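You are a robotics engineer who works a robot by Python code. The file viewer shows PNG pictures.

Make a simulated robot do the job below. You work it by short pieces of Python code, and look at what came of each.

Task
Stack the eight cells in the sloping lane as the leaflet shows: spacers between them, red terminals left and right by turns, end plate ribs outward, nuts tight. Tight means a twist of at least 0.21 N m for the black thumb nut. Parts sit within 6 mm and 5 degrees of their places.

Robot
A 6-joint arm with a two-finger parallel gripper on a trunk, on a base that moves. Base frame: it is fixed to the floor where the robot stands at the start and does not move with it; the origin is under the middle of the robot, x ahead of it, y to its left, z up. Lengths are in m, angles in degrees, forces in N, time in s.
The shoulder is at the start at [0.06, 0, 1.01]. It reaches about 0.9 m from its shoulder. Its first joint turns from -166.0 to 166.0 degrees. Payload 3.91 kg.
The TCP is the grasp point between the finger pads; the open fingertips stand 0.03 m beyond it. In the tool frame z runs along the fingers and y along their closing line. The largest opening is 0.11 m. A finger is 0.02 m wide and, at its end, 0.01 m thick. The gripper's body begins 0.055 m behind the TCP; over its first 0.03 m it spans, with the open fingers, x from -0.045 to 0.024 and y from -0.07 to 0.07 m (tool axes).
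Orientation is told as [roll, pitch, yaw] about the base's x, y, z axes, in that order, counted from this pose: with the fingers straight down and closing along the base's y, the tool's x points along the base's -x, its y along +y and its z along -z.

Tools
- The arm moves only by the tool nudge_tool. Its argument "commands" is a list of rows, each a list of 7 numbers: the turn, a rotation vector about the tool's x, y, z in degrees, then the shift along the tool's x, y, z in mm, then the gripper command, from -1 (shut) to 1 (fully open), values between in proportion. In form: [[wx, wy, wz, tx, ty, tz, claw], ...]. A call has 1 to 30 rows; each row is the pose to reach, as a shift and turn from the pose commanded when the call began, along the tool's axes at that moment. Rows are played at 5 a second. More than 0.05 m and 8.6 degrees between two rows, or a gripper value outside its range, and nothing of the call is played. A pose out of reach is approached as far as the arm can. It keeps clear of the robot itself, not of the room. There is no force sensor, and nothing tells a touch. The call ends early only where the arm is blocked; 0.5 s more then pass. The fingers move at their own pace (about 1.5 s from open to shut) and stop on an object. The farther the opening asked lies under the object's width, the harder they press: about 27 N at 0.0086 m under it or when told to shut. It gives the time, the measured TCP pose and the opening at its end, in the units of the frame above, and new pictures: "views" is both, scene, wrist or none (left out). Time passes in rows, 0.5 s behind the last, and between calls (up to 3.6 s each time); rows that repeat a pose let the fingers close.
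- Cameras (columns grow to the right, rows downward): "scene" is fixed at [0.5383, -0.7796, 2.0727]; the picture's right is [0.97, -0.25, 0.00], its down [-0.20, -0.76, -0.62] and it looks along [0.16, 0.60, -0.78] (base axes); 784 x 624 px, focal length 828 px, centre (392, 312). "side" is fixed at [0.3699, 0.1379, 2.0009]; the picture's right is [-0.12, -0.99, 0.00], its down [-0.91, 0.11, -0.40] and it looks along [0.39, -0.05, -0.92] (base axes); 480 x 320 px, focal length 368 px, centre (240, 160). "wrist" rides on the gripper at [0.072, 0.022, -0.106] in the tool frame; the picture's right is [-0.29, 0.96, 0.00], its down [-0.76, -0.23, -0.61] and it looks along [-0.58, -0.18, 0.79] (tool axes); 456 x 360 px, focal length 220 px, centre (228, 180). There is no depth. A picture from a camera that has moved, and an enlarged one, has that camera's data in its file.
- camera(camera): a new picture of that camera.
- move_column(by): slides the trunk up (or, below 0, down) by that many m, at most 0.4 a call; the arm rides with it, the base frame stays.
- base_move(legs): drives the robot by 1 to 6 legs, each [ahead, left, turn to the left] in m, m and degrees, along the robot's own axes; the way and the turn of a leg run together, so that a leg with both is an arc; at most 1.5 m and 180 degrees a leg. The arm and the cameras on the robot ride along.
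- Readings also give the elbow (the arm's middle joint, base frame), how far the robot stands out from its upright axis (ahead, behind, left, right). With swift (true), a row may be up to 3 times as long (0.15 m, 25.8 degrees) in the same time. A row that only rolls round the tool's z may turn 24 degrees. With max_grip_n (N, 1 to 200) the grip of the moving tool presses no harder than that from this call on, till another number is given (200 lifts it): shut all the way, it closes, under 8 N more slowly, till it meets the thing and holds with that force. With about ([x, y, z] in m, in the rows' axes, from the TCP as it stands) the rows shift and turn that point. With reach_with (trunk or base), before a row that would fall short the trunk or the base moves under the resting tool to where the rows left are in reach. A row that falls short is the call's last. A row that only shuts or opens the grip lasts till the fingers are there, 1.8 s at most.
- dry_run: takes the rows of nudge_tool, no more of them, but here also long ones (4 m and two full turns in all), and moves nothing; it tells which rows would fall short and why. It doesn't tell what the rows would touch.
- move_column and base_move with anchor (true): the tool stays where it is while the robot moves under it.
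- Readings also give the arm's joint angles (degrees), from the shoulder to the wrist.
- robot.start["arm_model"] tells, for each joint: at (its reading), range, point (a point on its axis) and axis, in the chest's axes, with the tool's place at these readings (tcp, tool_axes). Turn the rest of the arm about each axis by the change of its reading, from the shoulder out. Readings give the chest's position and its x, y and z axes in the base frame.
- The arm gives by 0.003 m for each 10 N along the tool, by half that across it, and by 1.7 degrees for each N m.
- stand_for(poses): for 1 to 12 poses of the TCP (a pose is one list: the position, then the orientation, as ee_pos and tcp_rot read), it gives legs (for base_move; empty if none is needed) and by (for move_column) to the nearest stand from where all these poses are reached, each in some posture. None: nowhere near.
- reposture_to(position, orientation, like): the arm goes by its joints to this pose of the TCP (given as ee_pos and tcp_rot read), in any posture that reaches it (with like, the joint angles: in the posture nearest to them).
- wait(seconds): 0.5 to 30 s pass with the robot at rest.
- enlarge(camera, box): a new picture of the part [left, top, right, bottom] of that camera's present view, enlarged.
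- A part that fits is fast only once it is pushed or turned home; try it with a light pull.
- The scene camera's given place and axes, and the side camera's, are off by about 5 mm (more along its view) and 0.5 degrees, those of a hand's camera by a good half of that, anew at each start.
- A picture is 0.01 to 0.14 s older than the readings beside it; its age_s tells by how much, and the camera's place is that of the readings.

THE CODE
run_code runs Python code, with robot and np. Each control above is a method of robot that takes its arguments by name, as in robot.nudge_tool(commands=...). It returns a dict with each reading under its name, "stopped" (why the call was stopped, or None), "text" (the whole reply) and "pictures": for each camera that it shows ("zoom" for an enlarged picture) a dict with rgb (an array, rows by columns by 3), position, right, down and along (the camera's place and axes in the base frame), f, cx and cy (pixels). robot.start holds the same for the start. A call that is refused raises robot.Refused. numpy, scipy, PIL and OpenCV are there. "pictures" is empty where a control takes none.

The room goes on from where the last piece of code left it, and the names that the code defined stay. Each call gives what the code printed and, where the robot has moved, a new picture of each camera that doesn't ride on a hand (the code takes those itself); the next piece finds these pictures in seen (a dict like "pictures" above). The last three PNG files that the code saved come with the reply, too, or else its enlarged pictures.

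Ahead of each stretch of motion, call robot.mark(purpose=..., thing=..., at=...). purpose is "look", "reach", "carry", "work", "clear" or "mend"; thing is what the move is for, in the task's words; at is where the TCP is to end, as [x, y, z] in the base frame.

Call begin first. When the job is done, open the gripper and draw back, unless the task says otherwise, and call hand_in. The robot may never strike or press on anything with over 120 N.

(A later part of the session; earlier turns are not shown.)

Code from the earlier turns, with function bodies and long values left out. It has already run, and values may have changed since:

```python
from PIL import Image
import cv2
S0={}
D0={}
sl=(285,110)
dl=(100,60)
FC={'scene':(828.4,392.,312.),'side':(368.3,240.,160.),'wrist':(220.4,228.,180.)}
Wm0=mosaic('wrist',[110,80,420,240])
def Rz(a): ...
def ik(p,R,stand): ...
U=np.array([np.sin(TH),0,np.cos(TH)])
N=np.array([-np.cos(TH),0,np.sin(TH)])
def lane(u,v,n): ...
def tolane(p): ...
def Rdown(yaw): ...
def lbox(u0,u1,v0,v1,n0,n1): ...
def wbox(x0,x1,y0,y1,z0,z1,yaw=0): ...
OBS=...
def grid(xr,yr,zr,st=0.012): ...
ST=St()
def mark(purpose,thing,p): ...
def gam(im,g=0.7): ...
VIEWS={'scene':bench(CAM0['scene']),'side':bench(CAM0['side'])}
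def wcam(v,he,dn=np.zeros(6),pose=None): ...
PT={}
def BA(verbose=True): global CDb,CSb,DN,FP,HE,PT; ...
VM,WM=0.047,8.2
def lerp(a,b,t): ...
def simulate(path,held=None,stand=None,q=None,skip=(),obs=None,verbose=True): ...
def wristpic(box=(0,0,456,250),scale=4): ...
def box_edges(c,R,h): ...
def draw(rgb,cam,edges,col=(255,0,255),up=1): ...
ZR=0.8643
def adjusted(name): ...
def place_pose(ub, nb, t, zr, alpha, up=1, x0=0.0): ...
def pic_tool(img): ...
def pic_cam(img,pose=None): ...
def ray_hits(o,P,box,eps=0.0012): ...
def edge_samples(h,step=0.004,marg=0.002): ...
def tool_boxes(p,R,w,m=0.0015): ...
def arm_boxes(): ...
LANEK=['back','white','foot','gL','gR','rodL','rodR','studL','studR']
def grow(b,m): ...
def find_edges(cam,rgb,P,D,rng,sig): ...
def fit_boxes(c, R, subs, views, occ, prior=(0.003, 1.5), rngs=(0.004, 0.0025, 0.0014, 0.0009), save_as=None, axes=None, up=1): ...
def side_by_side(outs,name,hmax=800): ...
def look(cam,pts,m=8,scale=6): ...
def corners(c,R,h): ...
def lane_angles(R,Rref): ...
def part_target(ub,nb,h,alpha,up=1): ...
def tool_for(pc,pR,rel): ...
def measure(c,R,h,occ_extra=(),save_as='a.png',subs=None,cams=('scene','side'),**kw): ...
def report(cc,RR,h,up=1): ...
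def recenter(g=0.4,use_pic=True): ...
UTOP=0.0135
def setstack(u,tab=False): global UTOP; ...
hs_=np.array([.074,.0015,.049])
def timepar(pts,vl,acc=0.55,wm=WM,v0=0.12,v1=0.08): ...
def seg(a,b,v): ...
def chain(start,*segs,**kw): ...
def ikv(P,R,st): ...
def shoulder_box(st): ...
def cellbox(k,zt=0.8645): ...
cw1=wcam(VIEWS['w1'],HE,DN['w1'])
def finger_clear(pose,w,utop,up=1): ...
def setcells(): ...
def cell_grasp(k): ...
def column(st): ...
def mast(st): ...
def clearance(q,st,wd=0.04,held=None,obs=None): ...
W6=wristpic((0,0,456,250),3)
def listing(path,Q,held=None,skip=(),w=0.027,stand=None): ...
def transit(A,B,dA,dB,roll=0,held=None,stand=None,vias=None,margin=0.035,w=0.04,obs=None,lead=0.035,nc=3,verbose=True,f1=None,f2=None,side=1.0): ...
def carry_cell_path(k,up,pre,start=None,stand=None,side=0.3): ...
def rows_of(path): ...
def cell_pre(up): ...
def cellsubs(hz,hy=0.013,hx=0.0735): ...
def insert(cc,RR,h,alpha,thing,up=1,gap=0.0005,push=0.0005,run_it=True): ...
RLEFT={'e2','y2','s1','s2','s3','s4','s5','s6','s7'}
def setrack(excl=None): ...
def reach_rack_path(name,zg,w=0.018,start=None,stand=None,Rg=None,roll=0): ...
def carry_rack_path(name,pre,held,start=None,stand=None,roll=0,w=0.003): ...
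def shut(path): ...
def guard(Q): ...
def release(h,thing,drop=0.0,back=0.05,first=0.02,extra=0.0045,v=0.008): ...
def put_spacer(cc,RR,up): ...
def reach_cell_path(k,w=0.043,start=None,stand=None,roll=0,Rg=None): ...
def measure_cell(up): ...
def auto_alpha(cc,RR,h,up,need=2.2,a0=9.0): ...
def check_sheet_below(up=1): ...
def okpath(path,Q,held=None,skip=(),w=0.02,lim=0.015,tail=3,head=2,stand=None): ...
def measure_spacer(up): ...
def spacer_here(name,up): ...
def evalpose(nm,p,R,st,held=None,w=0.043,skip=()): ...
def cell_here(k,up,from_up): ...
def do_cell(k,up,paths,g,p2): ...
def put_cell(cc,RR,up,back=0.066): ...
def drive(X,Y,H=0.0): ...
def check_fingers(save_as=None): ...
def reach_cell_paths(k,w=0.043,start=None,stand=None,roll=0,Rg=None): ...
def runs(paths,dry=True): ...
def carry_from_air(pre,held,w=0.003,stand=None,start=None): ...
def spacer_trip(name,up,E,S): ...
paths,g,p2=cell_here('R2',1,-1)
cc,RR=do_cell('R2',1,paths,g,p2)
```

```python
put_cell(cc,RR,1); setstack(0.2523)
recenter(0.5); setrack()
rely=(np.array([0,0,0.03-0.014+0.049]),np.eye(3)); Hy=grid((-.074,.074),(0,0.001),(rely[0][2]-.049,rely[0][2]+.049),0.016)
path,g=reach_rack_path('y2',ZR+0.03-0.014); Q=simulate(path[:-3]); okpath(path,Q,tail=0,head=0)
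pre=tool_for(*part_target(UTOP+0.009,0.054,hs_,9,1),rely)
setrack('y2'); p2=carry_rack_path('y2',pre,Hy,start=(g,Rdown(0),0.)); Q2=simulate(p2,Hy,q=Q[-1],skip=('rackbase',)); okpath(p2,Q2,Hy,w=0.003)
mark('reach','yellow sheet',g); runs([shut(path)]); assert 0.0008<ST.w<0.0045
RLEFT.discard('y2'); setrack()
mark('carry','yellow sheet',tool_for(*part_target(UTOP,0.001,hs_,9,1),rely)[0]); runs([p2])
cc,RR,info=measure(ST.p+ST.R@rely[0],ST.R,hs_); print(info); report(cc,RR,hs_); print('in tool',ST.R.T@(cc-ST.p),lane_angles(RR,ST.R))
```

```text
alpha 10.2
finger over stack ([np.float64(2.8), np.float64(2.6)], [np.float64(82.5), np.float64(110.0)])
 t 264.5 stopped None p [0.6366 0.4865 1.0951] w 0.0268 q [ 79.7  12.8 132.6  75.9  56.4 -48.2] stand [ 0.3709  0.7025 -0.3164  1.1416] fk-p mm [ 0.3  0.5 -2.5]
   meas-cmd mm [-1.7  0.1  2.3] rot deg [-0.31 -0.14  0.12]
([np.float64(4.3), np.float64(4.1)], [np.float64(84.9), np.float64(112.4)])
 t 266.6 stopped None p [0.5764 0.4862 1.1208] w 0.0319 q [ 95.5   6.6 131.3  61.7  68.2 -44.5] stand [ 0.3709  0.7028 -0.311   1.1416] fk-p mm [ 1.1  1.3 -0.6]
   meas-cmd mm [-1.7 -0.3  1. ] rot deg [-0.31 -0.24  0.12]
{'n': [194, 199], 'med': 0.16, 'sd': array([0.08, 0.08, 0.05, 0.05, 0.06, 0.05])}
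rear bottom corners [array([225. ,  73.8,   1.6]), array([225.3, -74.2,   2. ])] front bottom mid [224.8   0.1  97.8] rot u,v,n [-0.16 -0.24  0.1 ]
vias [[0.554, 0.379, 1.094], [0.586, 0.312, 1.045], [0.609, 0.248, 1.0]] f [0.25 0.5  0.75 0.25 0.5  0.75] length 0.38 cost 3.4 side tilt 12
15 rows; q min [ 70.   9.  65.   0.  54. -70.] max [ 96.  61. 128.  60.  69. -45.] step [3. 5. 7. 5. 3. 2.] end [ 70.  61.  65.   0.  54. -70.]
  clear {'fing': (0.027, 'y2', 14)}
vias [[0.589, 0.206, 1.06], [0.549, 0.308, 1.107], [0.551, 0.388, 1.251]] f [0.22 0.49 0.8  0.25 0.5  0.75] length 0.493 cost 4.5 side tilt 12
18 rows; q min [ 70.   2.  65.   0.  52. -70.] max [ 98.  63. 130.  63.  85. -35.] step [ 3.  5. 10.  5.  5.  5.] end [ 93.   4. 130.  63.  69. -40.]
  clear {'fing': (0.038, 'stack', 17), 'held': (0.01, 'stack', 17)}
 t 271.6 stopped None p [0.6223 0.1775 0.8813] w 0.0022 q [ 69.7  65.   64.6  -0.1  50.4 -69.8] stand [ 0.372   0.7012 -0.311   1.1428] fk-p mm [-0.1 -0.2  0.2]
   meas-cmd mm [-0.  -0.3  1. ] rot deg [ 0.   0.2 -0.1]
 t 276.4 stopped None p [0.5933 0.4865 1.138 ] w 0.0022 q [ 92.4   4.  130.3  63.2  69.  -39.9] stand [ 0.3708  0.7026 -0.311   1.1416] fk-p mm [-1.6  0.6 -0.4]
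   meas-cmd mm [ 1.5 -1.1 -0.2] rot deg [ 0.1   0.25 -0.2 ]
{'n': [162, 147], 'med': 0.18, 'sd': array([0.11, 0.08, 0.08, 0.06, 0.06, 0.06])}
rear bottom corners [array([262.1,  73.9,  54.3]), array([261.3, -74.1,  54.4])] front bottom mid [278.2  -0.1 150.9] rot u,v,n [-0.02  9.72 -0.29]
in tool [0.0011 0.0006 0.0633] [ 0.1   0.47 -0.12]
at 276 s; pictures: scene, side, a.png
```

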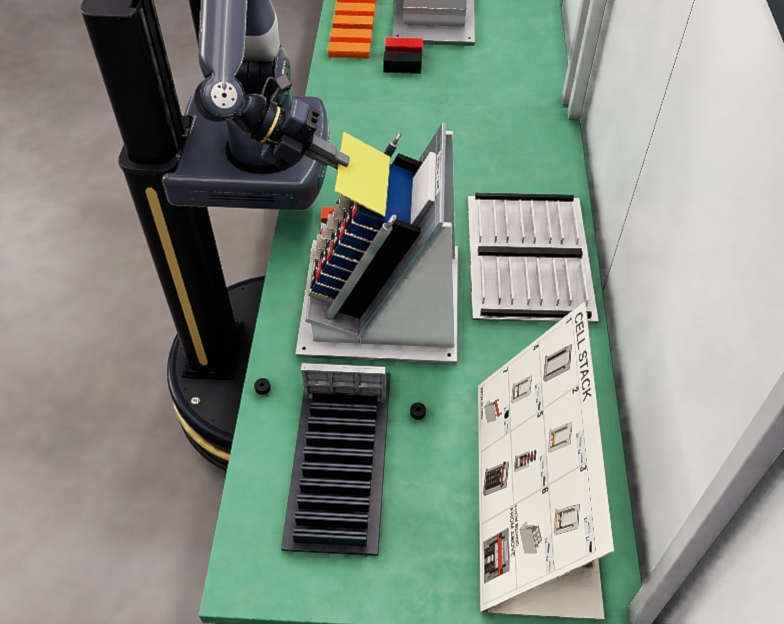

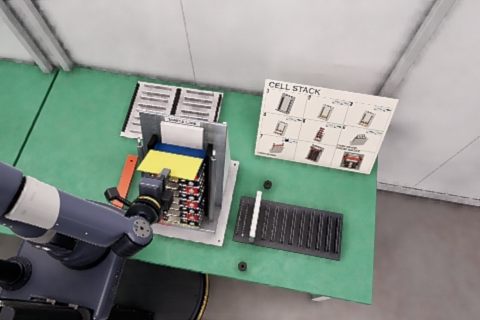

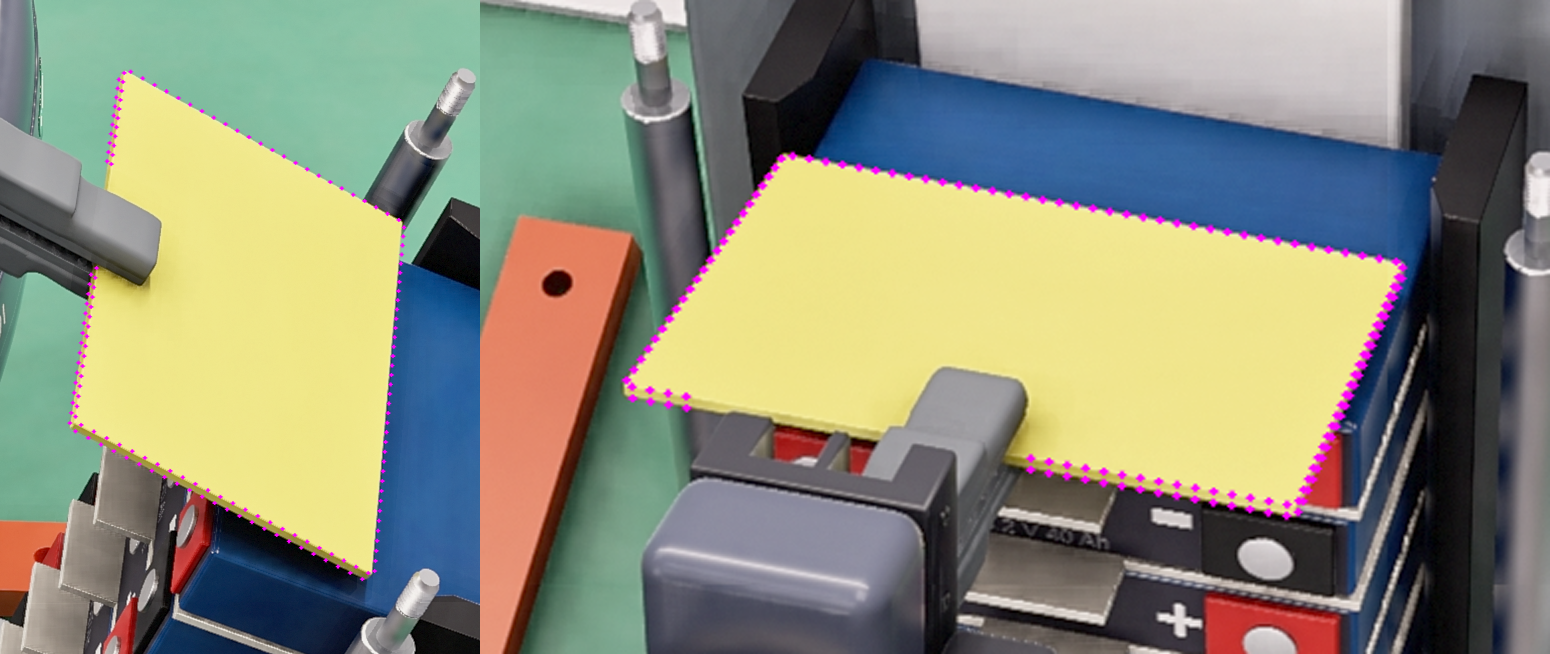

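```python
insert(cc,RR,hs_,9.6,'yellow sheet',push=0.0)
release(hs_,'yellow sheet',drop=0.0)
c_,R_,info=measure(*part_target(UTOP,0.001,hs_,0),hs_); print(info); report(c_,R_,hs_)
setstack(tolane(c_)[0]+0.0015); print(UTOP)
recenter(0.5); setrack()
he=np.array([.074,.007,.049]); rele=(np.array([0,0,0.03-0.020+0.049]),np.eye(3)); He=grid((-.074,.074),(-.007,.007),(0.01,0.108),0.016)
path,g=reach_rack_path('e2',ZR+0.01,w=0.03,Rg=Rdown(180)); Q=simulate(path[:-3]); listing(path,Q,w=0.03)
pre=tool_for(*part_target(UTOP+0.009,0.056,he,10,1),rele)
setrack('e2'); p2=carry_rack_path('e2',pre,He,start=(g,Rdown(180),0.),w=0.014); Q2=simulate(p2,He,q=Q[-1],skip=('rackbase',)); listing(p2,Q2,He,w=0.014); setrack()
```

```text
finger over stack ([np.float64(1.8), np.float64(0.8)], [np.float64(87.8), np.float64(115.2)])
 t 277.9 stopped None p [0.6374 0.4868 1.1093] w 0.0022 q [ 80.9  10.8 132.   74.8  59.2 -46.1] stand [ 0.3709  0.7026 -0.311   1.1416] fk-p mm [-1.1 -0.4 -1.8]
   meas-cmd mm [ 1.  -0.2  1.1] rot deg [ 0.14 -0.03 -0.16]
 t 279.5 stopped None p [0.5902 0.4865 1.1288] w 0.0084 q [ 93.    6.1 131.1  64.3  68.3 -43.4] stand [ 0.3707  0.7026 -0.311   1.1416] fk-p mm [-0.   0.2 -0.7]
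   meas-cmd mm [-0.5 -0.6  0.1] rot deg [ 0.14 -0.03 -0.26]
{'n': [151, 150], 'med': 0.12, 'sd': array([0.08, 0.07, 0.06, 0.05, 0.06, 0.05])}
rear bottom corners [array([252. ,  73.7,   1. ]), array([251.7, -74.3,   1. ])] front bottom mid [252.2  -0.3  99. ] rot u,v,n [-0.03  0.19 -0.11]
0.2550483368275305
vias [[0.54, 0.418, 1.142], [0.596, 0.348, 1.059], [0.594, 0.294, 1.001]] f [0.26 0.51 0.75 0.25 0.5  0.75] length 0.35 cost 3.5 side tilt 12
15 rows; q min [ 67.   7.  81.   0.  32. -41.] max [ 95.  54. 129.  63.  69. 113.] step [ 5.  6.  6.  9.  7. 16.] end [ 67.  54.  81.   0.  45. 113.]
  clear {'body': (0.043, 'rodR', 10), 'fing': (0.021, 'e2', 14)}
[0.584 0.471 1.131] [ 94.   7. 129.  63.  69. -41.] ('fing', (0.032, 'stacktabs'))
[0.573 0.45  1.133] [ 95.   7. 126.  61.  66. -32.] ('fing', (0.042, 'stacktabs'))
[0.564 0.433 1.131] [ 94.   7. 124.  59.  62. -23.] ('fing', (0.053, 'stacktabs'))
[0.56  0.417 1.125] [ 93.   7. 123.  56.  58. -14.] ('fing', (0.052, 'stack'))
[0.563 0.399 1.114] [ 89.   9. 121.  54.  51.  -4.] ('fing', (0.047, 'stack'))
[0.571 0.38  1.096] [ 85.  12. 119.  51.  45.   7.] ('fing', (0.045, 'stack'))
[0.582 0.36  1.074] [ 80.  17. 116.  47.  38.  19.] ('fing', (0.043, 'stack'))
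[0.59  0.341 1.052] [ 77.  22. 112.  41.  34.  33.] ('fing', (0.053, 'stack'))
[0.595 0.322 1.032] [ 74.  27. 108.  32.  32.  49.] ('body', (0.048, 'stack'))
[0.598 0.305 1.014] [ 72.  31. 104.  22.  32.  65.] ('body', (0.044, 'rodR'))
[0.602 0.289 0.997] [71. 36. 99. 14. 35. 80.] ('body', (0.043, 'rodR'))
[0.608 0.274 0.981] [69. 41. 93.  7. 39. 93.] ('body', (0.055, 'rodR'))
[0.615 0.259 0.963] [ 68.  46.  87.   3.  44. 105.] ('body', (0.059, 'rodR'))
[0.622 0.247 0.936] [ 67.  52.  81.   0.  47. 112.] ('fing', (0.042, 'e2'))
[0.622 0.246 0.915] [ 67.  54.  81.   0.  45. 113.] ('fing', (0.021, 'e2'))
vias [[0.589, 0.28, 1.043], [0.539, 0.316, 1.162], [0.587, 0.395, 1.237]] f [0.25 0.5  0.76 0.25 0.5  0.75] length 0.464 cost 4.4 side tilt 12
18 rows; q min [ 67.  -2.  80.   0.  42. -37.] max [ 95.  57. 130.  63.  74. 113.] step [ 4.  7.  6.  6.  5. 13.] end [ 90.   2. 130.  63.  68. -37.]
  clear {'fing': (0.036, 'stack', 17), 'held': (0.009, 'stack', 17)}
[0.622 0.246 0.889] [ 67.  57.  80.   0.  42. 113.] ('held', (-0.014, 'rackbase'))
[0.622 0.246 0.916] [ 67.  54.  81.   0.  45. 113.] ('held', (0.013, 'rackbase'))
[0.619 0.25  0.948] [ 67.  49.  83.   1.  46. 110.] ('held', (0.043, 'rackbase'))
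[0.608 0.26  0.985] [69. 42. 89.  4. 44. 99.] ('body', (0.065, 'rodR'))
[0.597 0.271 1.017] [71. 36. 93.  9. 42. 88.] ('body', (0.074, 'rodR'))
[0.585 0.281 1.049] [74. 30. 97. 15. 42. 75.] ('held', (0.063, 'rodR'))
[0.573 0.292 1.083] [ 77.  24. 100.  21.  44.  61.] ('held', (0.053, 'rodR'))
[0.562 0.305 1.117] [ 81.  18. 102.  27.  48.  49.] ('held', (0.042, 'rodR'))
[0.556 0.32  1.148] [ 84.  13. 103.  32.  53.  38.] ('held', (0.032, 'rodR'))
[0.558 0.338 1.176] [ 86.   9. 104.  36.  57.  29.] ('held', (0.03, 'rodR'))
[0.564 0.359 1.196] [ 87.   5. 106.  41.  61.  21.] ('held', (0.037, 'studR'))
[0.571 0.382 1.207] [ 88.   2. 109.  45.  64.  12.] ('held', (0.044, 'stack'))
[0.575 0.407 1.209] [ 90.  -0. 112.  50.  67.   2.] ('held', (0.043, 'stack'))
[0.575 0.433 1.201] [ 92.  -2. 117.  53.  71. -10.] ('held', (0.037, 'stack'))
[0.575 0.46  1.186] [ 94.  -2. 122.  56.  74. -23.] ('held', (0.028, 'stack'))
[0.58  0.484 1.165] [ 95.  -0. 127.  59.  74. -33.] ('held', (0.019, 'stack'))
[0.592 0.488 1.152] [ 92.   1. 129.  61.  70. -36.] ('held', (0.013, 'stack'))
[0.6   0.488 1.144] [ 90.   2. 130.  63.  68. -37.] ('held', (0.009, 'stack'))
at 280 s; pictures: scene, side, a.png
```

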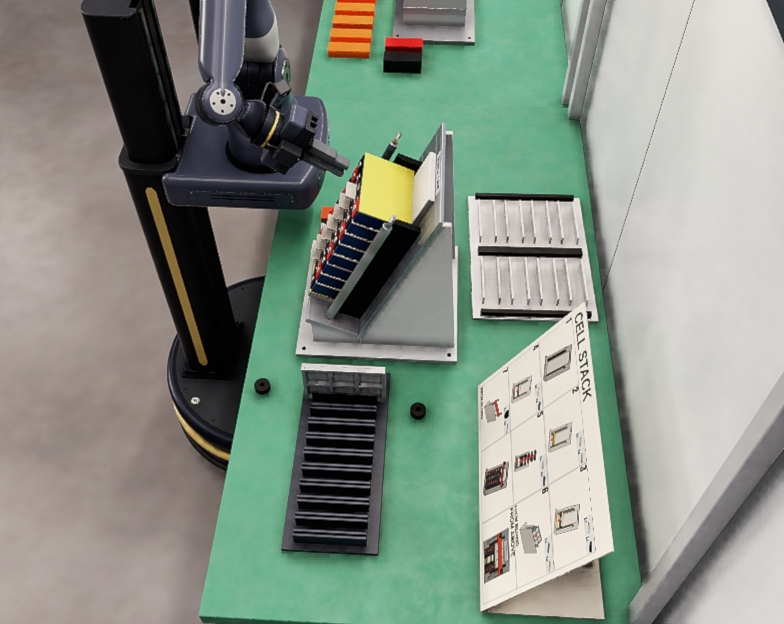

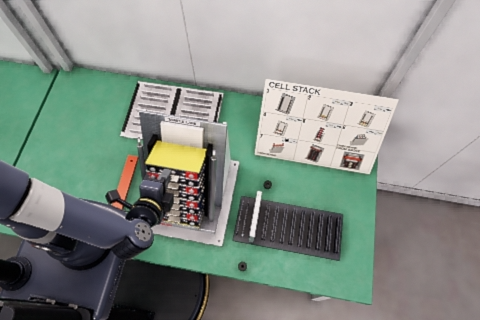

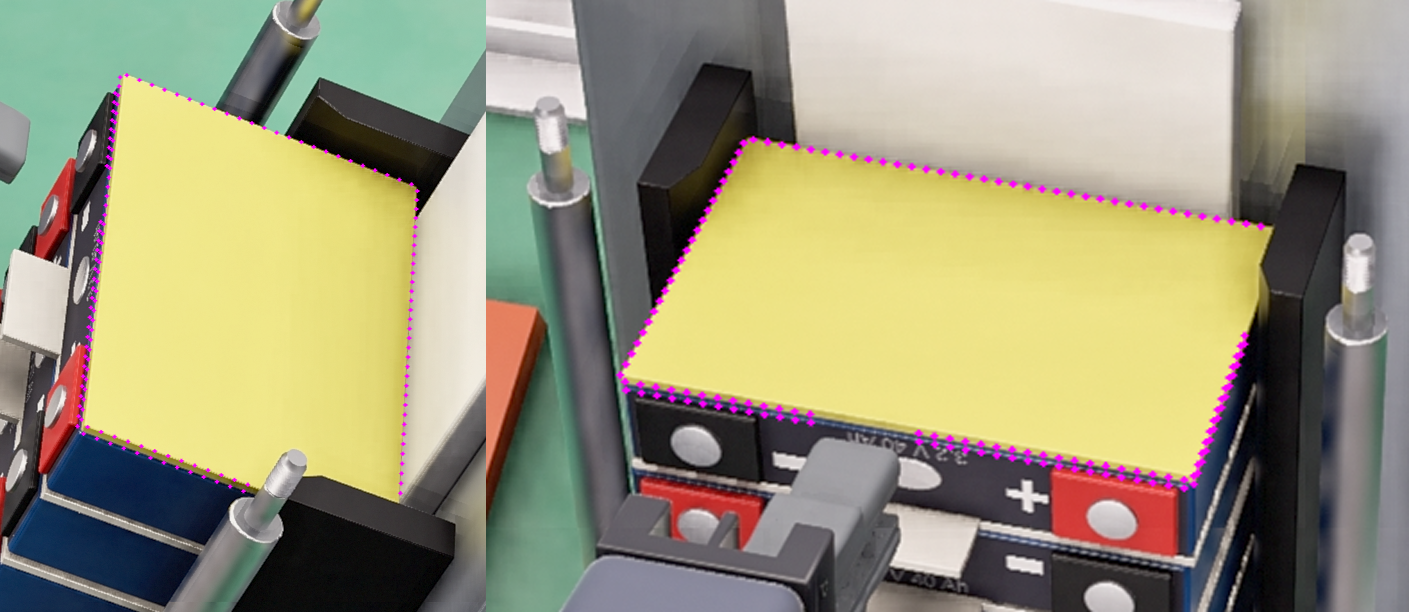

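```python
guard(Q);guard(Q2)
mark('reach','end plate',g); runs([shut(path)]); assert 0.012<ST.w<0.015
RLEFT.discard('e2'); setrack()
mark('carry','end plate',tool_for(*part_target(UTOP,0.003,he,10,1),rele)[0]); runs([p2])
cc,RR,info=measure(ST.p+ST.R@rele[0],ST.R,he); print(info); report(cc,RR,he); print('in tool',ST.R.T@(cc-ST.p),lane_angles(RR,ST.R))
```

```text
t 284.2 stopped None p [0.6228 0.2453 0.8744] w 0.0136 q [ 67.   59.4  79.9   0.3  40.8 112.2] stand [ 0.3721  0.7011 -0.311   1.1414] fk-p mm [ 0.5  0.  -1.2]
   meas-cmd mm [ 0.5 -0.7  0.1] rot deg [0.2 0.  0.2]
 t 288.3 stopped None p [0.5992 0.4863 1.1453] w 0.0135 q [ 89.8   2.4 129.7  63.   67.9 -36.8] stand [ 0.3712  0.7016 -0.311   1.1428] fk-p mm [ 0.8  0.7 -0.8]
   meas-cmd mm [-1.1 -1.3  0.9] rot deg [-0.    0.15  0.1 ]
{'n': [164, 156], 'med': 0.2, 'sd': array([0.12, 0.07, 0.1 , 0.06, 0.08, 0.05])}
rear bottom corners [array([264.2,  73.3,  58.3]), array([263.9, -74.7,  57.8])] front bottom mid [281.9  -1.  154.4] rot u,v,n [ 0.19 10.47 -0.1 ]
in tool [0.0004 0.     0.0584] [ 0.09  0.32 -0.16]
at 288 s; pictures: scene, side, a.png
```

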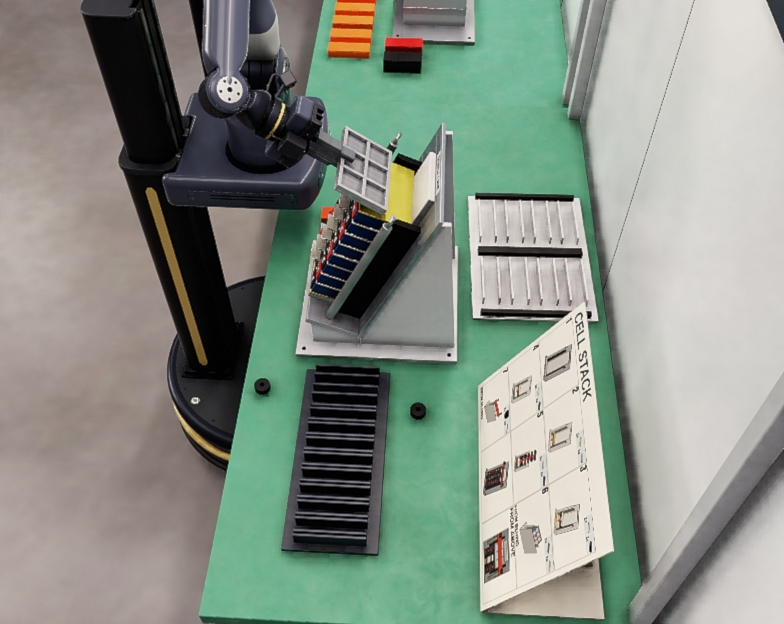

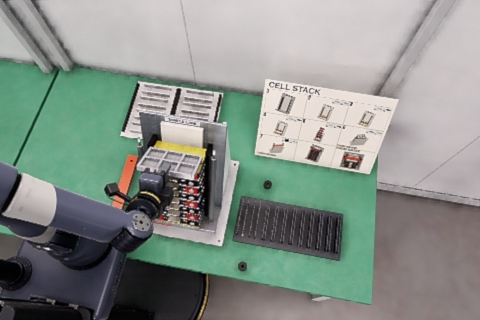

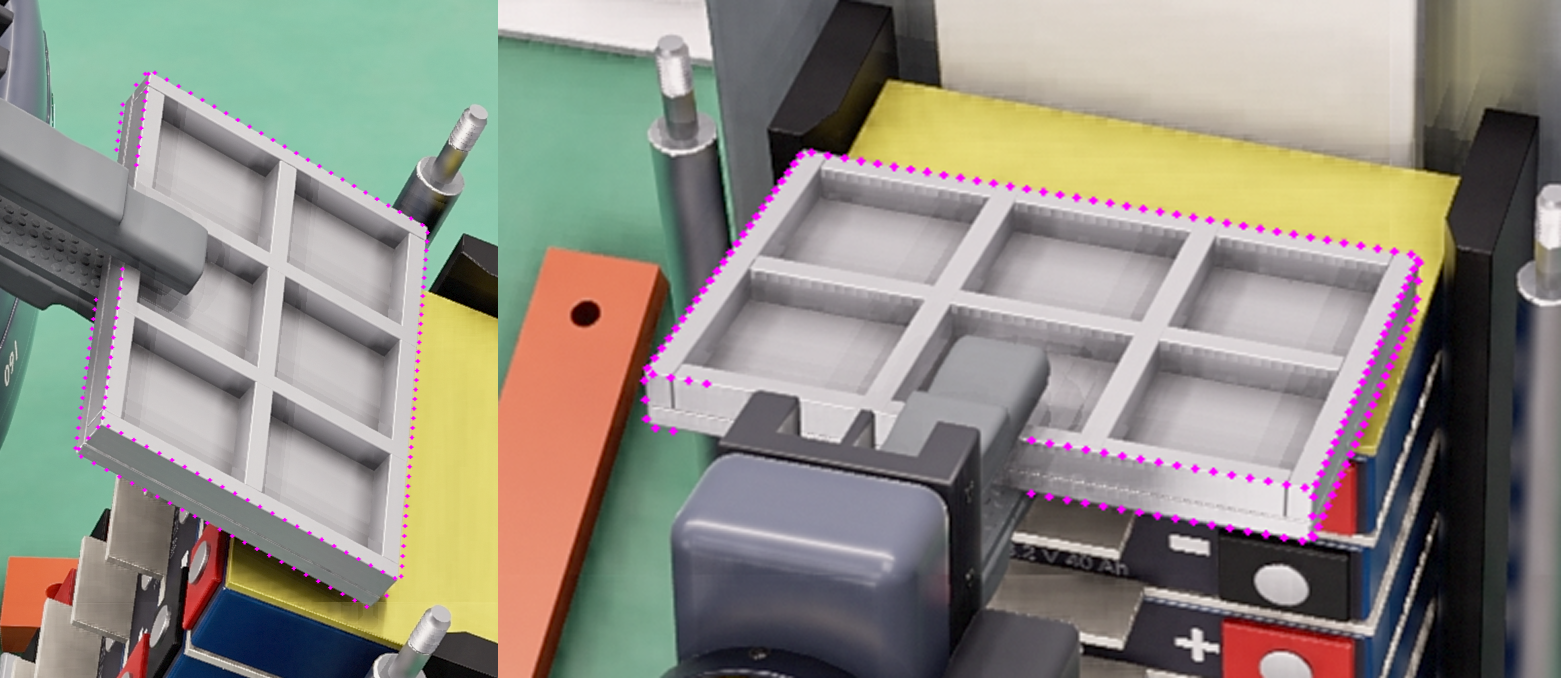

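```python
a=auto_alpha(cc,RR,he,1,need=2.3); print(a)
insert(cc,RR,he,a,'end plate',push=-0.0005)
print(finger_clear((ST.p,ST.R),0.0185,UTOP))
release(he,'end plate',drop=0.0,back=0.055,first=0.025)
c_,R_,info=measure(*part_target(UTOP,0.001,he,0),he); print(info); report(c_,R_,he)
E2=(c_,R_); setstack(tolane(c_)[0]+0.007); print(UTOP)
def crop(cam,P,r,up=3):
    v=look(cam,[P],r); return cv2.resize(gam(v['rgb'],0.6),None,fx=up,fy=up,interpolation=cv2.INTER_CUBIC),v
ims=[crop('scene',lane(.287,.105,.051),17)[0],crop('scene',lane(.287,-.105,.051),17)[0],crop('scene',PT['nutA']-[0,0,.008],17)[0]]
side_by_side(ims,'b.png',600)
```

```text
10.499999999999995
finger over stack ([np.float64(2.9), np.float64(2.4)], [np.float64(82.7), np.float64(110.2)])
 t 290.0 stopped None p [0.647  0.4877 1.1139] w 0.0135 q [ 77.7   8.9 131.1  73.9  57.2 -41.3] stand [ 0.3712  0.7016 -0.311   1.1428] fk-p mm [-1.1 -1.   0.7]
   meas-cmd mm [ 0.8 -0.3 -0.6] rot deg [0.38 0.02 0.12]
([np.float64(2.6), np.float64(2.1)], [np.float64(81.7), np.float64(109.2)])
 t 291.7 stopped None p [0.5965 0.4879 1.1366] w 0.0181 q [ 90.7   3.7 130.4  63.2  67.6 -39. ] stand [ 0.3712  0.7016 -0.311   1.1428] fk-p mm [ 0.1 -0.2  0.3]
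   meas-cmd mm [ 0.4 -0.2 -0.4] rot deg [0.18 0.22 0.21]
{'n': [163, 153], 'med': 0.24, 'sd': array([0.1 , 0.08, 0.08, 0.06, 0.07, 0.06])}
rear bottom corners [array([254.1,  73.9,   1.4]), array([252.8, -74.1,   0.8])] front bottom mid [256.2  -0.5  99.1] rot u,v,n [ 0.21  1.58 -0.49]
0.2688186623929943
at 292 s; pictures: scene, side, a.png, b.png
```

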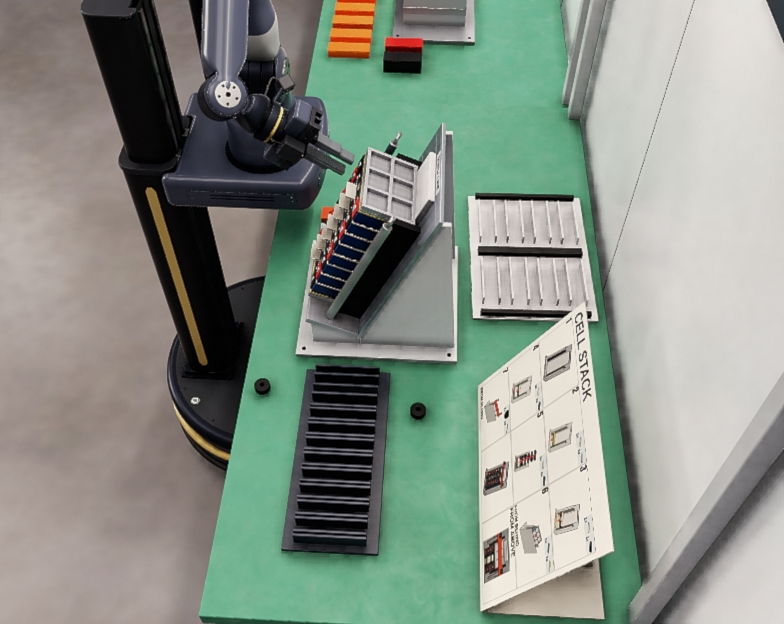

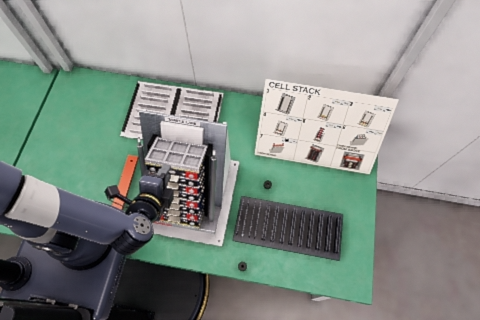

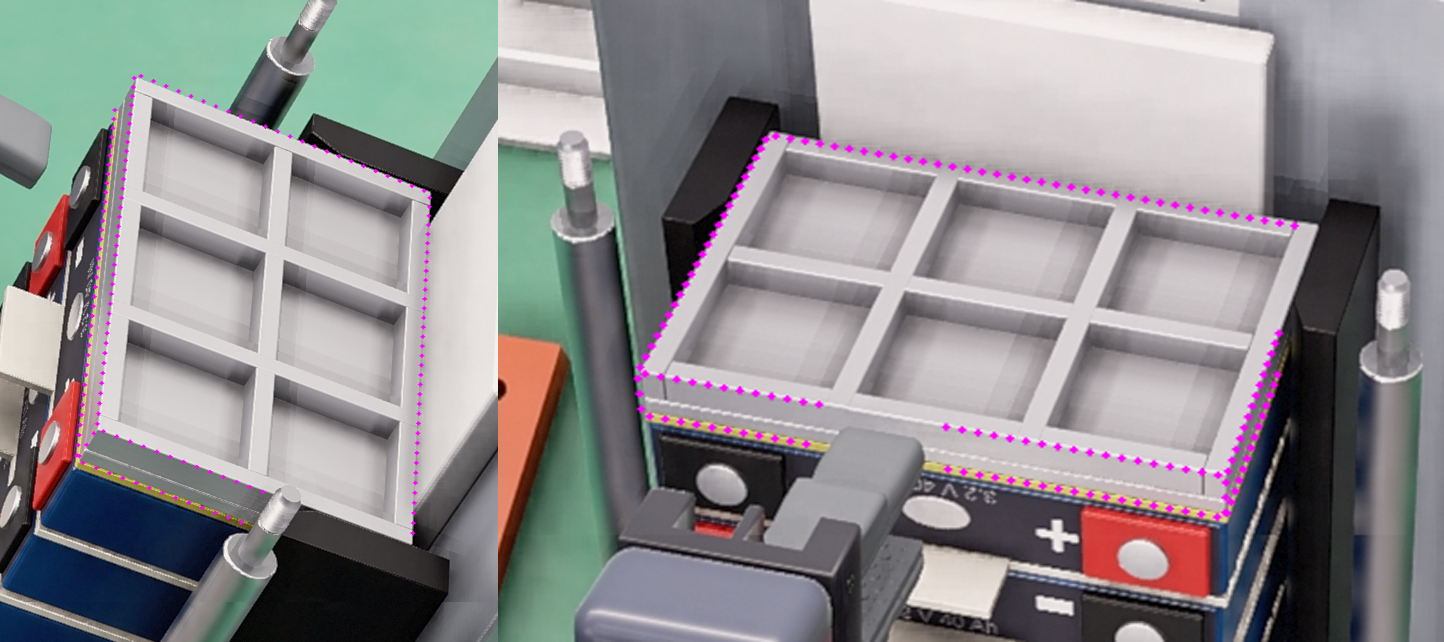

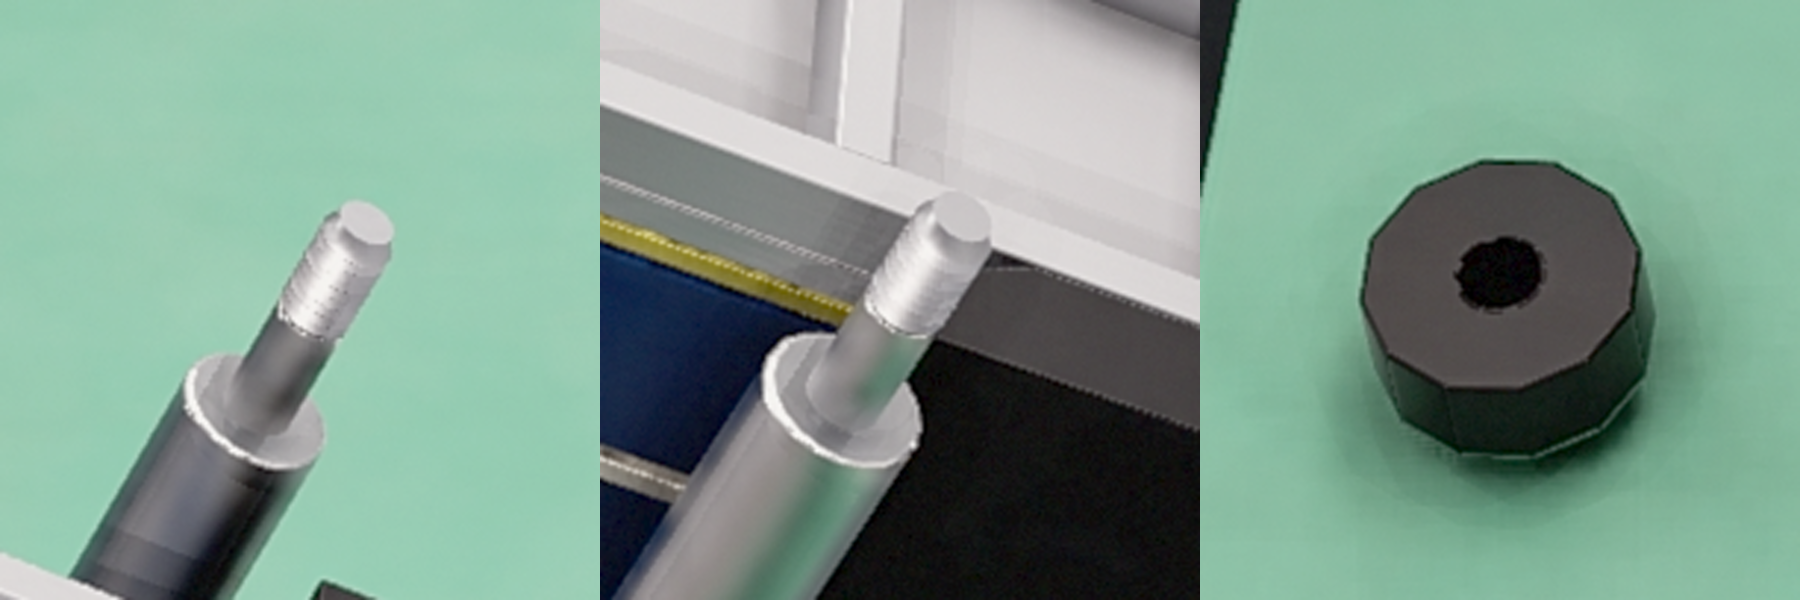

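```python
for k in ['barhole','barhole2','barc1','barc2','nutA','nutB','Ltip','Rtip','Lsh','Rsh','boltFR','boltBR']: print(k,PT[k],np.round(tolane(PT[k])*1000,1))
# bar: fit in the start pictures
def oldmosaic(rgb,cam,off):
    b=CSb if cam=='scene' else CDb; f0,cx0,cy0=FC[cam]; o=dict(b); o.update(f=f0*6,cx=(cx0-off[0])*6,cy=(cy0-off[1])*6,rgb=rgb); return o
vS=oldmosaic(S0['lane'],'scene',sl); vD=oldmosaic(D0['lane'],'side',dl); vW=pic_cam(W6); vW['rgb']=W6['rgb']; vW0=wcam(VIEWS['w0'],HE,DN['w0']); vW0['rgb']=Wm0['rgb']
bc=(PT['barhole']+PT['barhole2'])/2; d=PT['barhole2']-PT['barhole']; BYAW=np.degrees(np.arctan2(d[1],d[0])); print(bc,BYAW,np.linalg.norm(d))
occ=[OBS[k] for k in LANEK]+[OBS['gusL']]
for hz in(0.006,0.007,0.008):
  for hy in(0.0175,0.018):
    c_,R_,info=fit_boxes(bc-[0,0,hz],Rz(np.radians(BYAW)),[((0,0,0),(.125,hy,hz))],[vS,vD,cw1,vW,vW0],occ,axes=np.eye(3),prior=(0.002,0.3),rngs=(0.002,0.0014,0.0009)); print(hz,hy,c_,c_[2]+hz,info['n'],info['med'])
def Rtop(roll=0):
    z=-U; y=-N; return np.stack([np.cross(y,z),y,z],1)@Rz(np.radians(roll))
print(Rtop())
best=[]
for bx in np.arange(0.06,0.30,0.02):
    for by in np.arange(0.40,0.76,0.02):
        st=(bx,by,0,1.143); qs=[]
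        for p,R in [([0.653,0.72,0.793],Rdown(0)),([0.466,0.26,0.797],Rdown(0)),([0.757,0.222,0.797],Rdown(0)),([0.757,0.222,0.95],Rdown(0)),(lane(.305,0,.051),Rtop()),(lane(.36,0,.051),Rtop()),(lane(.35,.105,.051),Rtop()),(lane(.35,-.105,.051),Rtop())]:
            s=ik(np.array(p),R,st); qs.append(s[0] if s else None)
        if any(q is None for q in qs): continue
        qs=np.array(qs)
        if abs(qs[1,3])>90 or abs(qs[0,3])>90: continue
        best.append((round(min(qs[:2,4].min()-8,102-qs[4:,4].max(),qs[:,2].min()-20),1),round(bx,2),round(by,2),np.round(qs[:,4]).tolist(),round(qs[:,2].min())))
for b in sorted(best,reverse=True)[:8]: print(b)
```

```text
barhole [0.5478 0.7198 0.7747] [-69.1 232.2  57.7]
barhole2 [0.7578 0.7228 0.7747] [  16.9  235.2 -133.8]
barc1 [0.528  0.7367 0.7747] [-77.1 249.1  75.9]
barc2 [0.5282 0.7024 0.7731] [-78.6 214.8  75. ]
nutA [0.4657 0.2599 0.7793] [ -98.4 -227.7  134.5]
nutB [0.7572 0.2222 0.7793] [  20.8 -265.4 -131.4]
Ltip [0.7049 0.5927 1.1085] [299.8 105.2  51. ]
Rtip [0.7045 0.3825 1.1085] [ 299.6 -105.1   51.4]
Lsh [0.6937 0.5926 1.0831] [272.1 105.1  50.8]
Rsh [0.6936 0.3824 1.083 ] [ 271.9 -105.1   50.9]
boltFR [0.5323 0.351  0.7732] [ -76.8 -136.6   71.3]
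boltBR [0.8128 0.3503 0.7732] [  38.  -137.3 -184.7]
[0.6528 0.7213 0.7747] 0.8124036204552291 0.20996067588635847
0.006 0.0175 [0.6527 0.7211 0.7683] 0.7743309106259397 [52, 215, 140, 122, 77] 0.37
0.006 0.018 [0.6528 0.7213 0.7683] 0.7743436089219429 [55, 217, 141, 126, 81] 0.24
0.007 0.0175 [0.6529 0.7212 0.7678] 0.7748352787954381 [55, 214, 140, 97, 75] 0.22
0.007 0.018 [0.6529 0.7214 0.7679] 0.7748541465498571 [56, 217, 141, 126, 81] 0.21
0.008 0.0175 [0.653  0.7213 0.7671] 0.775053539926414 [52, 216, 141, 98, 80] 0.39
0.008 0.018 [0.6531 0.7212 0.7666] 0.7746355837883969 [53, 219, 142, 126, 82] 0.22
[[ 0.      0.9125 -0.4091]
 [ 1.      0.      0.    ]
 [ 0.     -0.4091 -0.9125]]
(np.float64(2.5), np.float64(0.28), np.float64(0.58), [10.0, 11.0, 43.0, 56.0, 89.0, 98.0, 96.0, 98.0], 63)
(np.float64(2.0), np.float64(0.26), np.float64(0.58), [13.0, 12.0, 45.0, 58.0, 91.0, 100.0, 98.0, 100.0], 58)
(np.float64(1.7), np.float64(0.26), np.float64(0.6), [12.0, 15.0, 48.0, 60.0, 91.0, 100.0, 98.0, 100.0], 55)
(np.float64(1.4), np.float64(0.26), np.float64(0.56), [15.0, 9.0, 43.0, 56.0, 91.0, 100.0, 98.0, 99.0], 62)
(np.float64(1.2), np.float64(0.28), np.float64(0.6), [9.0, 14.0, 45.0, 58.0, 89.0, 99.0, 96.0, 98.0], 59)
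(np.float64(1.2), np.float64(0.26), np.float64(0.62), [11.0, 18.0, 50.0, 62.0, 91.0, 100.0, 98.0, 101.0], 50)
(np.float64(0.5), np.float64(0.26), np.float64(0.64), [10.0, 21.0, 53.0, 64.0, 91.0, 101.0, 98.0, 101.0], 46)
(np.float64(0.3), np.float64(0.24), np.float64(0.56), [17.0, 11.0, 46.0, 59.0, 92.0, 102.0, 100.0, 101.0], 57)
at 292 s; pictures: none, as the robot has not moved
```

```python
setstack(0.269,tab=False); OBS['stacktabs']=lbox(0.04,0.226,-.0195,.0195,0.098,.117)
BARC=np.array([0.6529,0.7213,0.7678]); hb_=np.array([.125,.018,.007]); Rb_=Rdown(BYAW)
OBS['bar']=(BARC,Rz(np.radians(BYAW)),hb_); OBS['baseplate']=wbox(.518,.828,.338,.638,.76,.773)
gb=np.r_[BARC[:2],0.7938]; relb=(np.array([0,0,gb[2]-BARC[2]]),np.eye(3)); Hb=grid((-.125,.125),(-.018,.018),(relb[0][2]-.007,relb[0][2]+.007),0.014)
st5=(0.26,0.61,ST.stand[2],ST.stand[3])
def reach_bar(A,st):
    B=(gb+[0,0,0.06],Rb_,0.052)
    T=transit(A,B,np.array([0.3,0.9,0.1]),(0,0,-1),vias=[[0.53,0.53,1.13],[0.58,0.70,1.05],[0.64,0.73,0.93]],w=0.052,stand=st)
    return chain(A,T,seg(B,(gb+[0,0,0.02],Rb_,0.052),0.022),seg((gb+[0,0,0.02],Rb_,0.052),(gb,Rb_,0.052),0.011))
def carry_bar(st,gap=0.006):
    A0=(gb,Rb_,0.0); A=(gb+[0,0,0.03],Rb_,0.0); hov=tool_for(lane(0.2997+gap+0.007,0,0.0512),Rtop(),relb); B=(hov[0]+0.02*U,hov[1],0.0)
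    T=transit(A,B,(0,0,1),-U,held=Hb,vias=[[0.65,0.76,1.0],[0.66,0.70,1.22],[0.71,0.54,1.24]],w=0.036,stand=st,obs={a:b for a,b in OBS.items() if a!='bar'},lead=0.025,f1=[.1,.45,.9])
    return chain(A0,seg(A0,A,0.022),T,seg(B,(hov[0],hov[1],0.0),0.012),acc=0.4)
sh=np.array([st5[0]-ST.stand[0],st5[1]-ST.stand[1],0]); A_=(ST.cp+sh,ST.cR,ST.cw)
path=reach_bar(A_,st5); Q=simulate(path,stand=st5,skip=('bar',)); listing(path,Q,w=0.052,stand=st5,skip=('bar',))
p2=carry_bar(st5); Q2=simulate(p2,Hb,q=Q[-1],stand=st5,skip=('bar',)); listing(p2,Q2,Hb,w=0.036,stand=st5,skip=('bar',))
```

```text
vias [[0.58, 0.438, 1.154], [0.534, 0.612, 1.041], [0.667, 0.71, 1.028]] f [0.39 0.53 0.92 0.25 0.5  0.75] length 0.542 cost 9.0 side tilt 12
20 rows; q min [-19.  -5. 105.   0.  12. -38.] max [ 88.  63. 137.  63.  66.  18.] step [15.  9.  6. 10.  8. 13.] end [-19.  63. 105.   0.  12.  18.]
  clear {'elbow': (0.042, 'mast', 6), 'body': (0.031, 'shoulder', 1), 'fing': (0.004, 'table', 19)}
[0.493 0.411 1.139] [ 88.   1. 132.  63.  66. -38.] ('body', (0.035, 'shoulder'))
[0.511 0.426 1.141] [ 81.  -2. 132.  61.  64. -36.] ('body', (0.031, 'shoulder'))
[0.527 0.437 1.141] [ 74.  -3. 130.  58.  61. -34.] ('body', (0.034, 'shoulder'))
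[0.541 0.449 1.138] [ 67.  -3. 129.  54.  58. -33.] ('body', (0.039, 'shoulder'))
[0.551 0.465 1.131] [ 60.  -3. 128.  50.  55. -31.] ('body', (0.04, 'shoulder'))
[0.557 0.493 1.116] [ 52.  -4. 130.  46.  51. -30.] ('body', (0.035, 'shoulder'))
[0.557 0.532 1.094] [ 41.  -5. 134.  44.  44. -27.] ('body', (0.034, 'shoulder'))
[0.558 0.572 1.072] [ 28.  -4. 137.  42.  36. -21.] ('body', (0.037, 'shoulder'))
[0.568 0.611 1.053] [ 13.   0. 137.  36.  28.  -9.] ('fing', (0.038, 'stack'))
[0.586 0.64  1.04 ] [  1.   6. 133.  26.  26.   3.] ('fing', (0.048, 'stack'))
[0.607 0.664 1.029] [ -6.  13. 128.  17.  27.  12.] ('fing', (0.044, 'rodL'))
[0.628 0.684 1.013] [-11.  20. 121.  10.  29.  16.] ('body', (0.044, 'rodL'))
[0.646 0.702 0.984] [-14.  28. 116.   6.  30.  17.] ('body', (0.039, 'rodL'))
[0.653 0.713 0.94 ] [-17.  37. 112.   3.  28.  17.] ('body', (0.051, 'rodL'))
[0.654 0.719 0.895] [-18.  46. 110.   1.  24.  17.] ('body', (0.055, 'back'))
[0.653 0.721 0.857] [-19.  52. 109.   0.  19.  18.] ('body', (0.053, 'back'))
[0.653 0.721 0.835] [-19.  56. 108.   0.  16.  18.] ('fing', (0.045, 'table'))
[0.653 0.721 0.815] [-19.  60. 106.   0.  14.  18.] ('fing', (0.025, 'table'))
[0.653 0.721 0.803] [-19.  62. 106.   0.  13.  18.] ('fing', (0.013, 'table'))
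[0.653 0.721 0.794] [-19.  63. 105.   0.  12.  18.] ('fing', (0.004, 'table'))
vias [[0.736, 0.772, 1.082], [0.631, 0.73, 1.193], [0.704, 0.601, 1.192]] f [0.44 0.47 0.81 0.25 0.5  0.75] length 0.629 cost 15.6 side tilt 5
19 rows; q min [-22.  18.  67.  -6.  13.  18.] max [ 14.  61. 107.   0. 102.  76.] step [ 6.  6.  5.  1. 10.  7.] end [14. 35. 71. -6. 97. 76.]
  clear {'fing': (0.018, 'table', 0), 'held': (0.005, 'studL', 18)}
[0.653 0.721 0.808] [-19.  61. 106.   0.  13.  18.] ('held', (0.015, 'table'))
[0.653 0.722 0.829] [-19.  57. 107.  -0.  16.  18.] ('held', (0.036, 'table'))
[0.66  0.726 0.862] [-19.  52. 107.  -1.  23.  23.] ('body', (0.057, 'back'))
[0.672 0.733 0.905] [-20.  46. 104.  -2.  32.  31.] ('body', (0.065, 'back'))
[0.682 0.74  0.948] [-21.  41. 101.  -2.  43.  37.] ('body', (0.076, 'back'))
[0.691 0.747 0.991] [-21.  38.  96.  -2.  53.  44.] ('held', (0.072, 'gusL'))
[0.697 0.752 1.036] [-22.  34.  92.  -2.  62.  50.] ('held', (0.065, 'gusL'))
[0.696 0.753 1.081] [-22.  31.  88.  -1.  71.  56.] ('held', (0.057, 'gusL'))
[0.685 0.748 1.124] [-22.  26.  87.  -1.  79.  60.] ('held', (0.041, 'back'))
[0.667 0.731 1.161] [-20.  21.  87.  -1.  85.  63.] ('held', (0.039, 'back'))
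[0.661 0.696 1.183] [-15.  18.  87.  -1.  90.  65.] ('held', (0.036, 'studL'))
[0.672 0.661 1.19 ] [-10.  20.  84.  -2.  93.  67.] ('held', (0.04, 'studL'))
[0.687 0.625 1.191] [-4. 22. 81. -3. 95. 69.] ('held', (0.041, 'studL'))
[0.704 0.586 1.19 ] [ 1. 26. 76. -4. 98. 71.] ('held', (0.042, 'studL'))
[0.72  0.544 1.187] [  7.  30.  71.  -5. 100.  74.] ('held', (0.043, 'studL'))
[0.731 0.505 1.18 ] [ 11.  34.  67.  -5. 102.  75.] ('fing', (0.038, 'white'))
[0.73  0.488 1.164] [ 14.  36.  67.  -6. 100.  76.] ('fing', (0.026, 'white'))
[0.725 0.488 1.153] [14. 35. 70. -6. 98. 76.] ('held', (0.015, 'studL'))
[0.721 0.488 1.144] [14. 35. 71. -6. 97. 76.] ('held', (0.005, 'studL'))
at 292 s; pictures: none, as the robot has not moved
```

```python
mark('reach','orange bar',gb)
drive(0.26,0.61,ST.stand[2])
path=reach_bar((ST.cp,ST.cR,ST.cw),ST.stand); Q=simulate(path,skip=('bar',)); okpath(path,Q,skip=('bar',),w=0.052,head=0,tail=3)
k=max(i for i,a in enumerate(path) if a[0][2]>gb[2]+0.03)
first=chain((ST.cp,ST.cR,ST.cw),[(lerp(a,b,t),min(VM,max(0.012,np.linalg.norm(a[0]-b[0])*1.05+0.0*t)) if np.linalg.norm(a[0]-gb)<0.1 else VM) for a,b in zip([(ST.cp,ST.cR,ST.cw)]+path[:k],path[:k+1]) for t in np.linspace(0,1,7)[1:]])
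runs([first])
e=check_fingers('a.png')
W7=wristpic((0,0,456,250),3); im=gam(W7['rgb']).copy(); cw=pic_cam(W7); draw(im,cw,box_edges(*OBS['bar']),(0,255,255)); Image.fromarray(im).save('b.png'); print(pic_tool(W7)[0])
```

```text
leg [-0.1107 -0.0922  0.    ]
base t 293.3 stopped None p [0.4838 0.3978 1.1368] w 0.0181 q [ 90.7   3.8 130.2  63.2  67.6 -38.9] stand [ 0.2594  0.6119 -0.3055  1.1426] fk-p mm [ 1.  -1.   0.3]
   meas-cmd mm [-0.8  0.2  0.4] rot deg [0.03 0.02 0.02]
vias [[0.582, 0.395, 1.139], [0.528, 0.66, 1.048], [0.726, 0.72, 1.001]] f [0.05 0.74 0.76 0.25 0.5  0.75] length 0.573 cost 10.6 side tilt 12
20 rows; q min [-19.  -5. 105.   0.  12. -38.] max [ 88.  63. 137.  66.  66.  18.] step [13.  9.  7.  9.  7. 13.] end [-19.  63. 105.   0.  12.  17.]
  clear {'elbow': (0.038, 'mast', 7), 'wrist': (0.045, 'shoulder', 6), 'body': (0.034, 'shoulder', 5), 'fing': (0.004, 'table', 19)}
 t 297.7 stopped None p [0.6538 0.7201 0.8344] w 0.0521 q [-18.4  55.9 107.8  -0.5  16.2  17.8] stand [ 0.2614  0.6131 -0.311   1.1427] fk-p mm [0.8 1.  1.3]
   meas-cmd mm [ 0.9 -1.2 -0.9] rot deg [-0.1  -0.1  -0.01]
fingers seen minus reading, mm [-0.3 -0.1  1.8] {'n': [9, 27], 'med': 0.2, 'sd': array([0.16, 0.27, 0.54, 0.05, 0.05, 0.05])}
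[0.6537 0.7208 0.835 ]
at 298 s; pictures: scene, side, a.png, b.png
```

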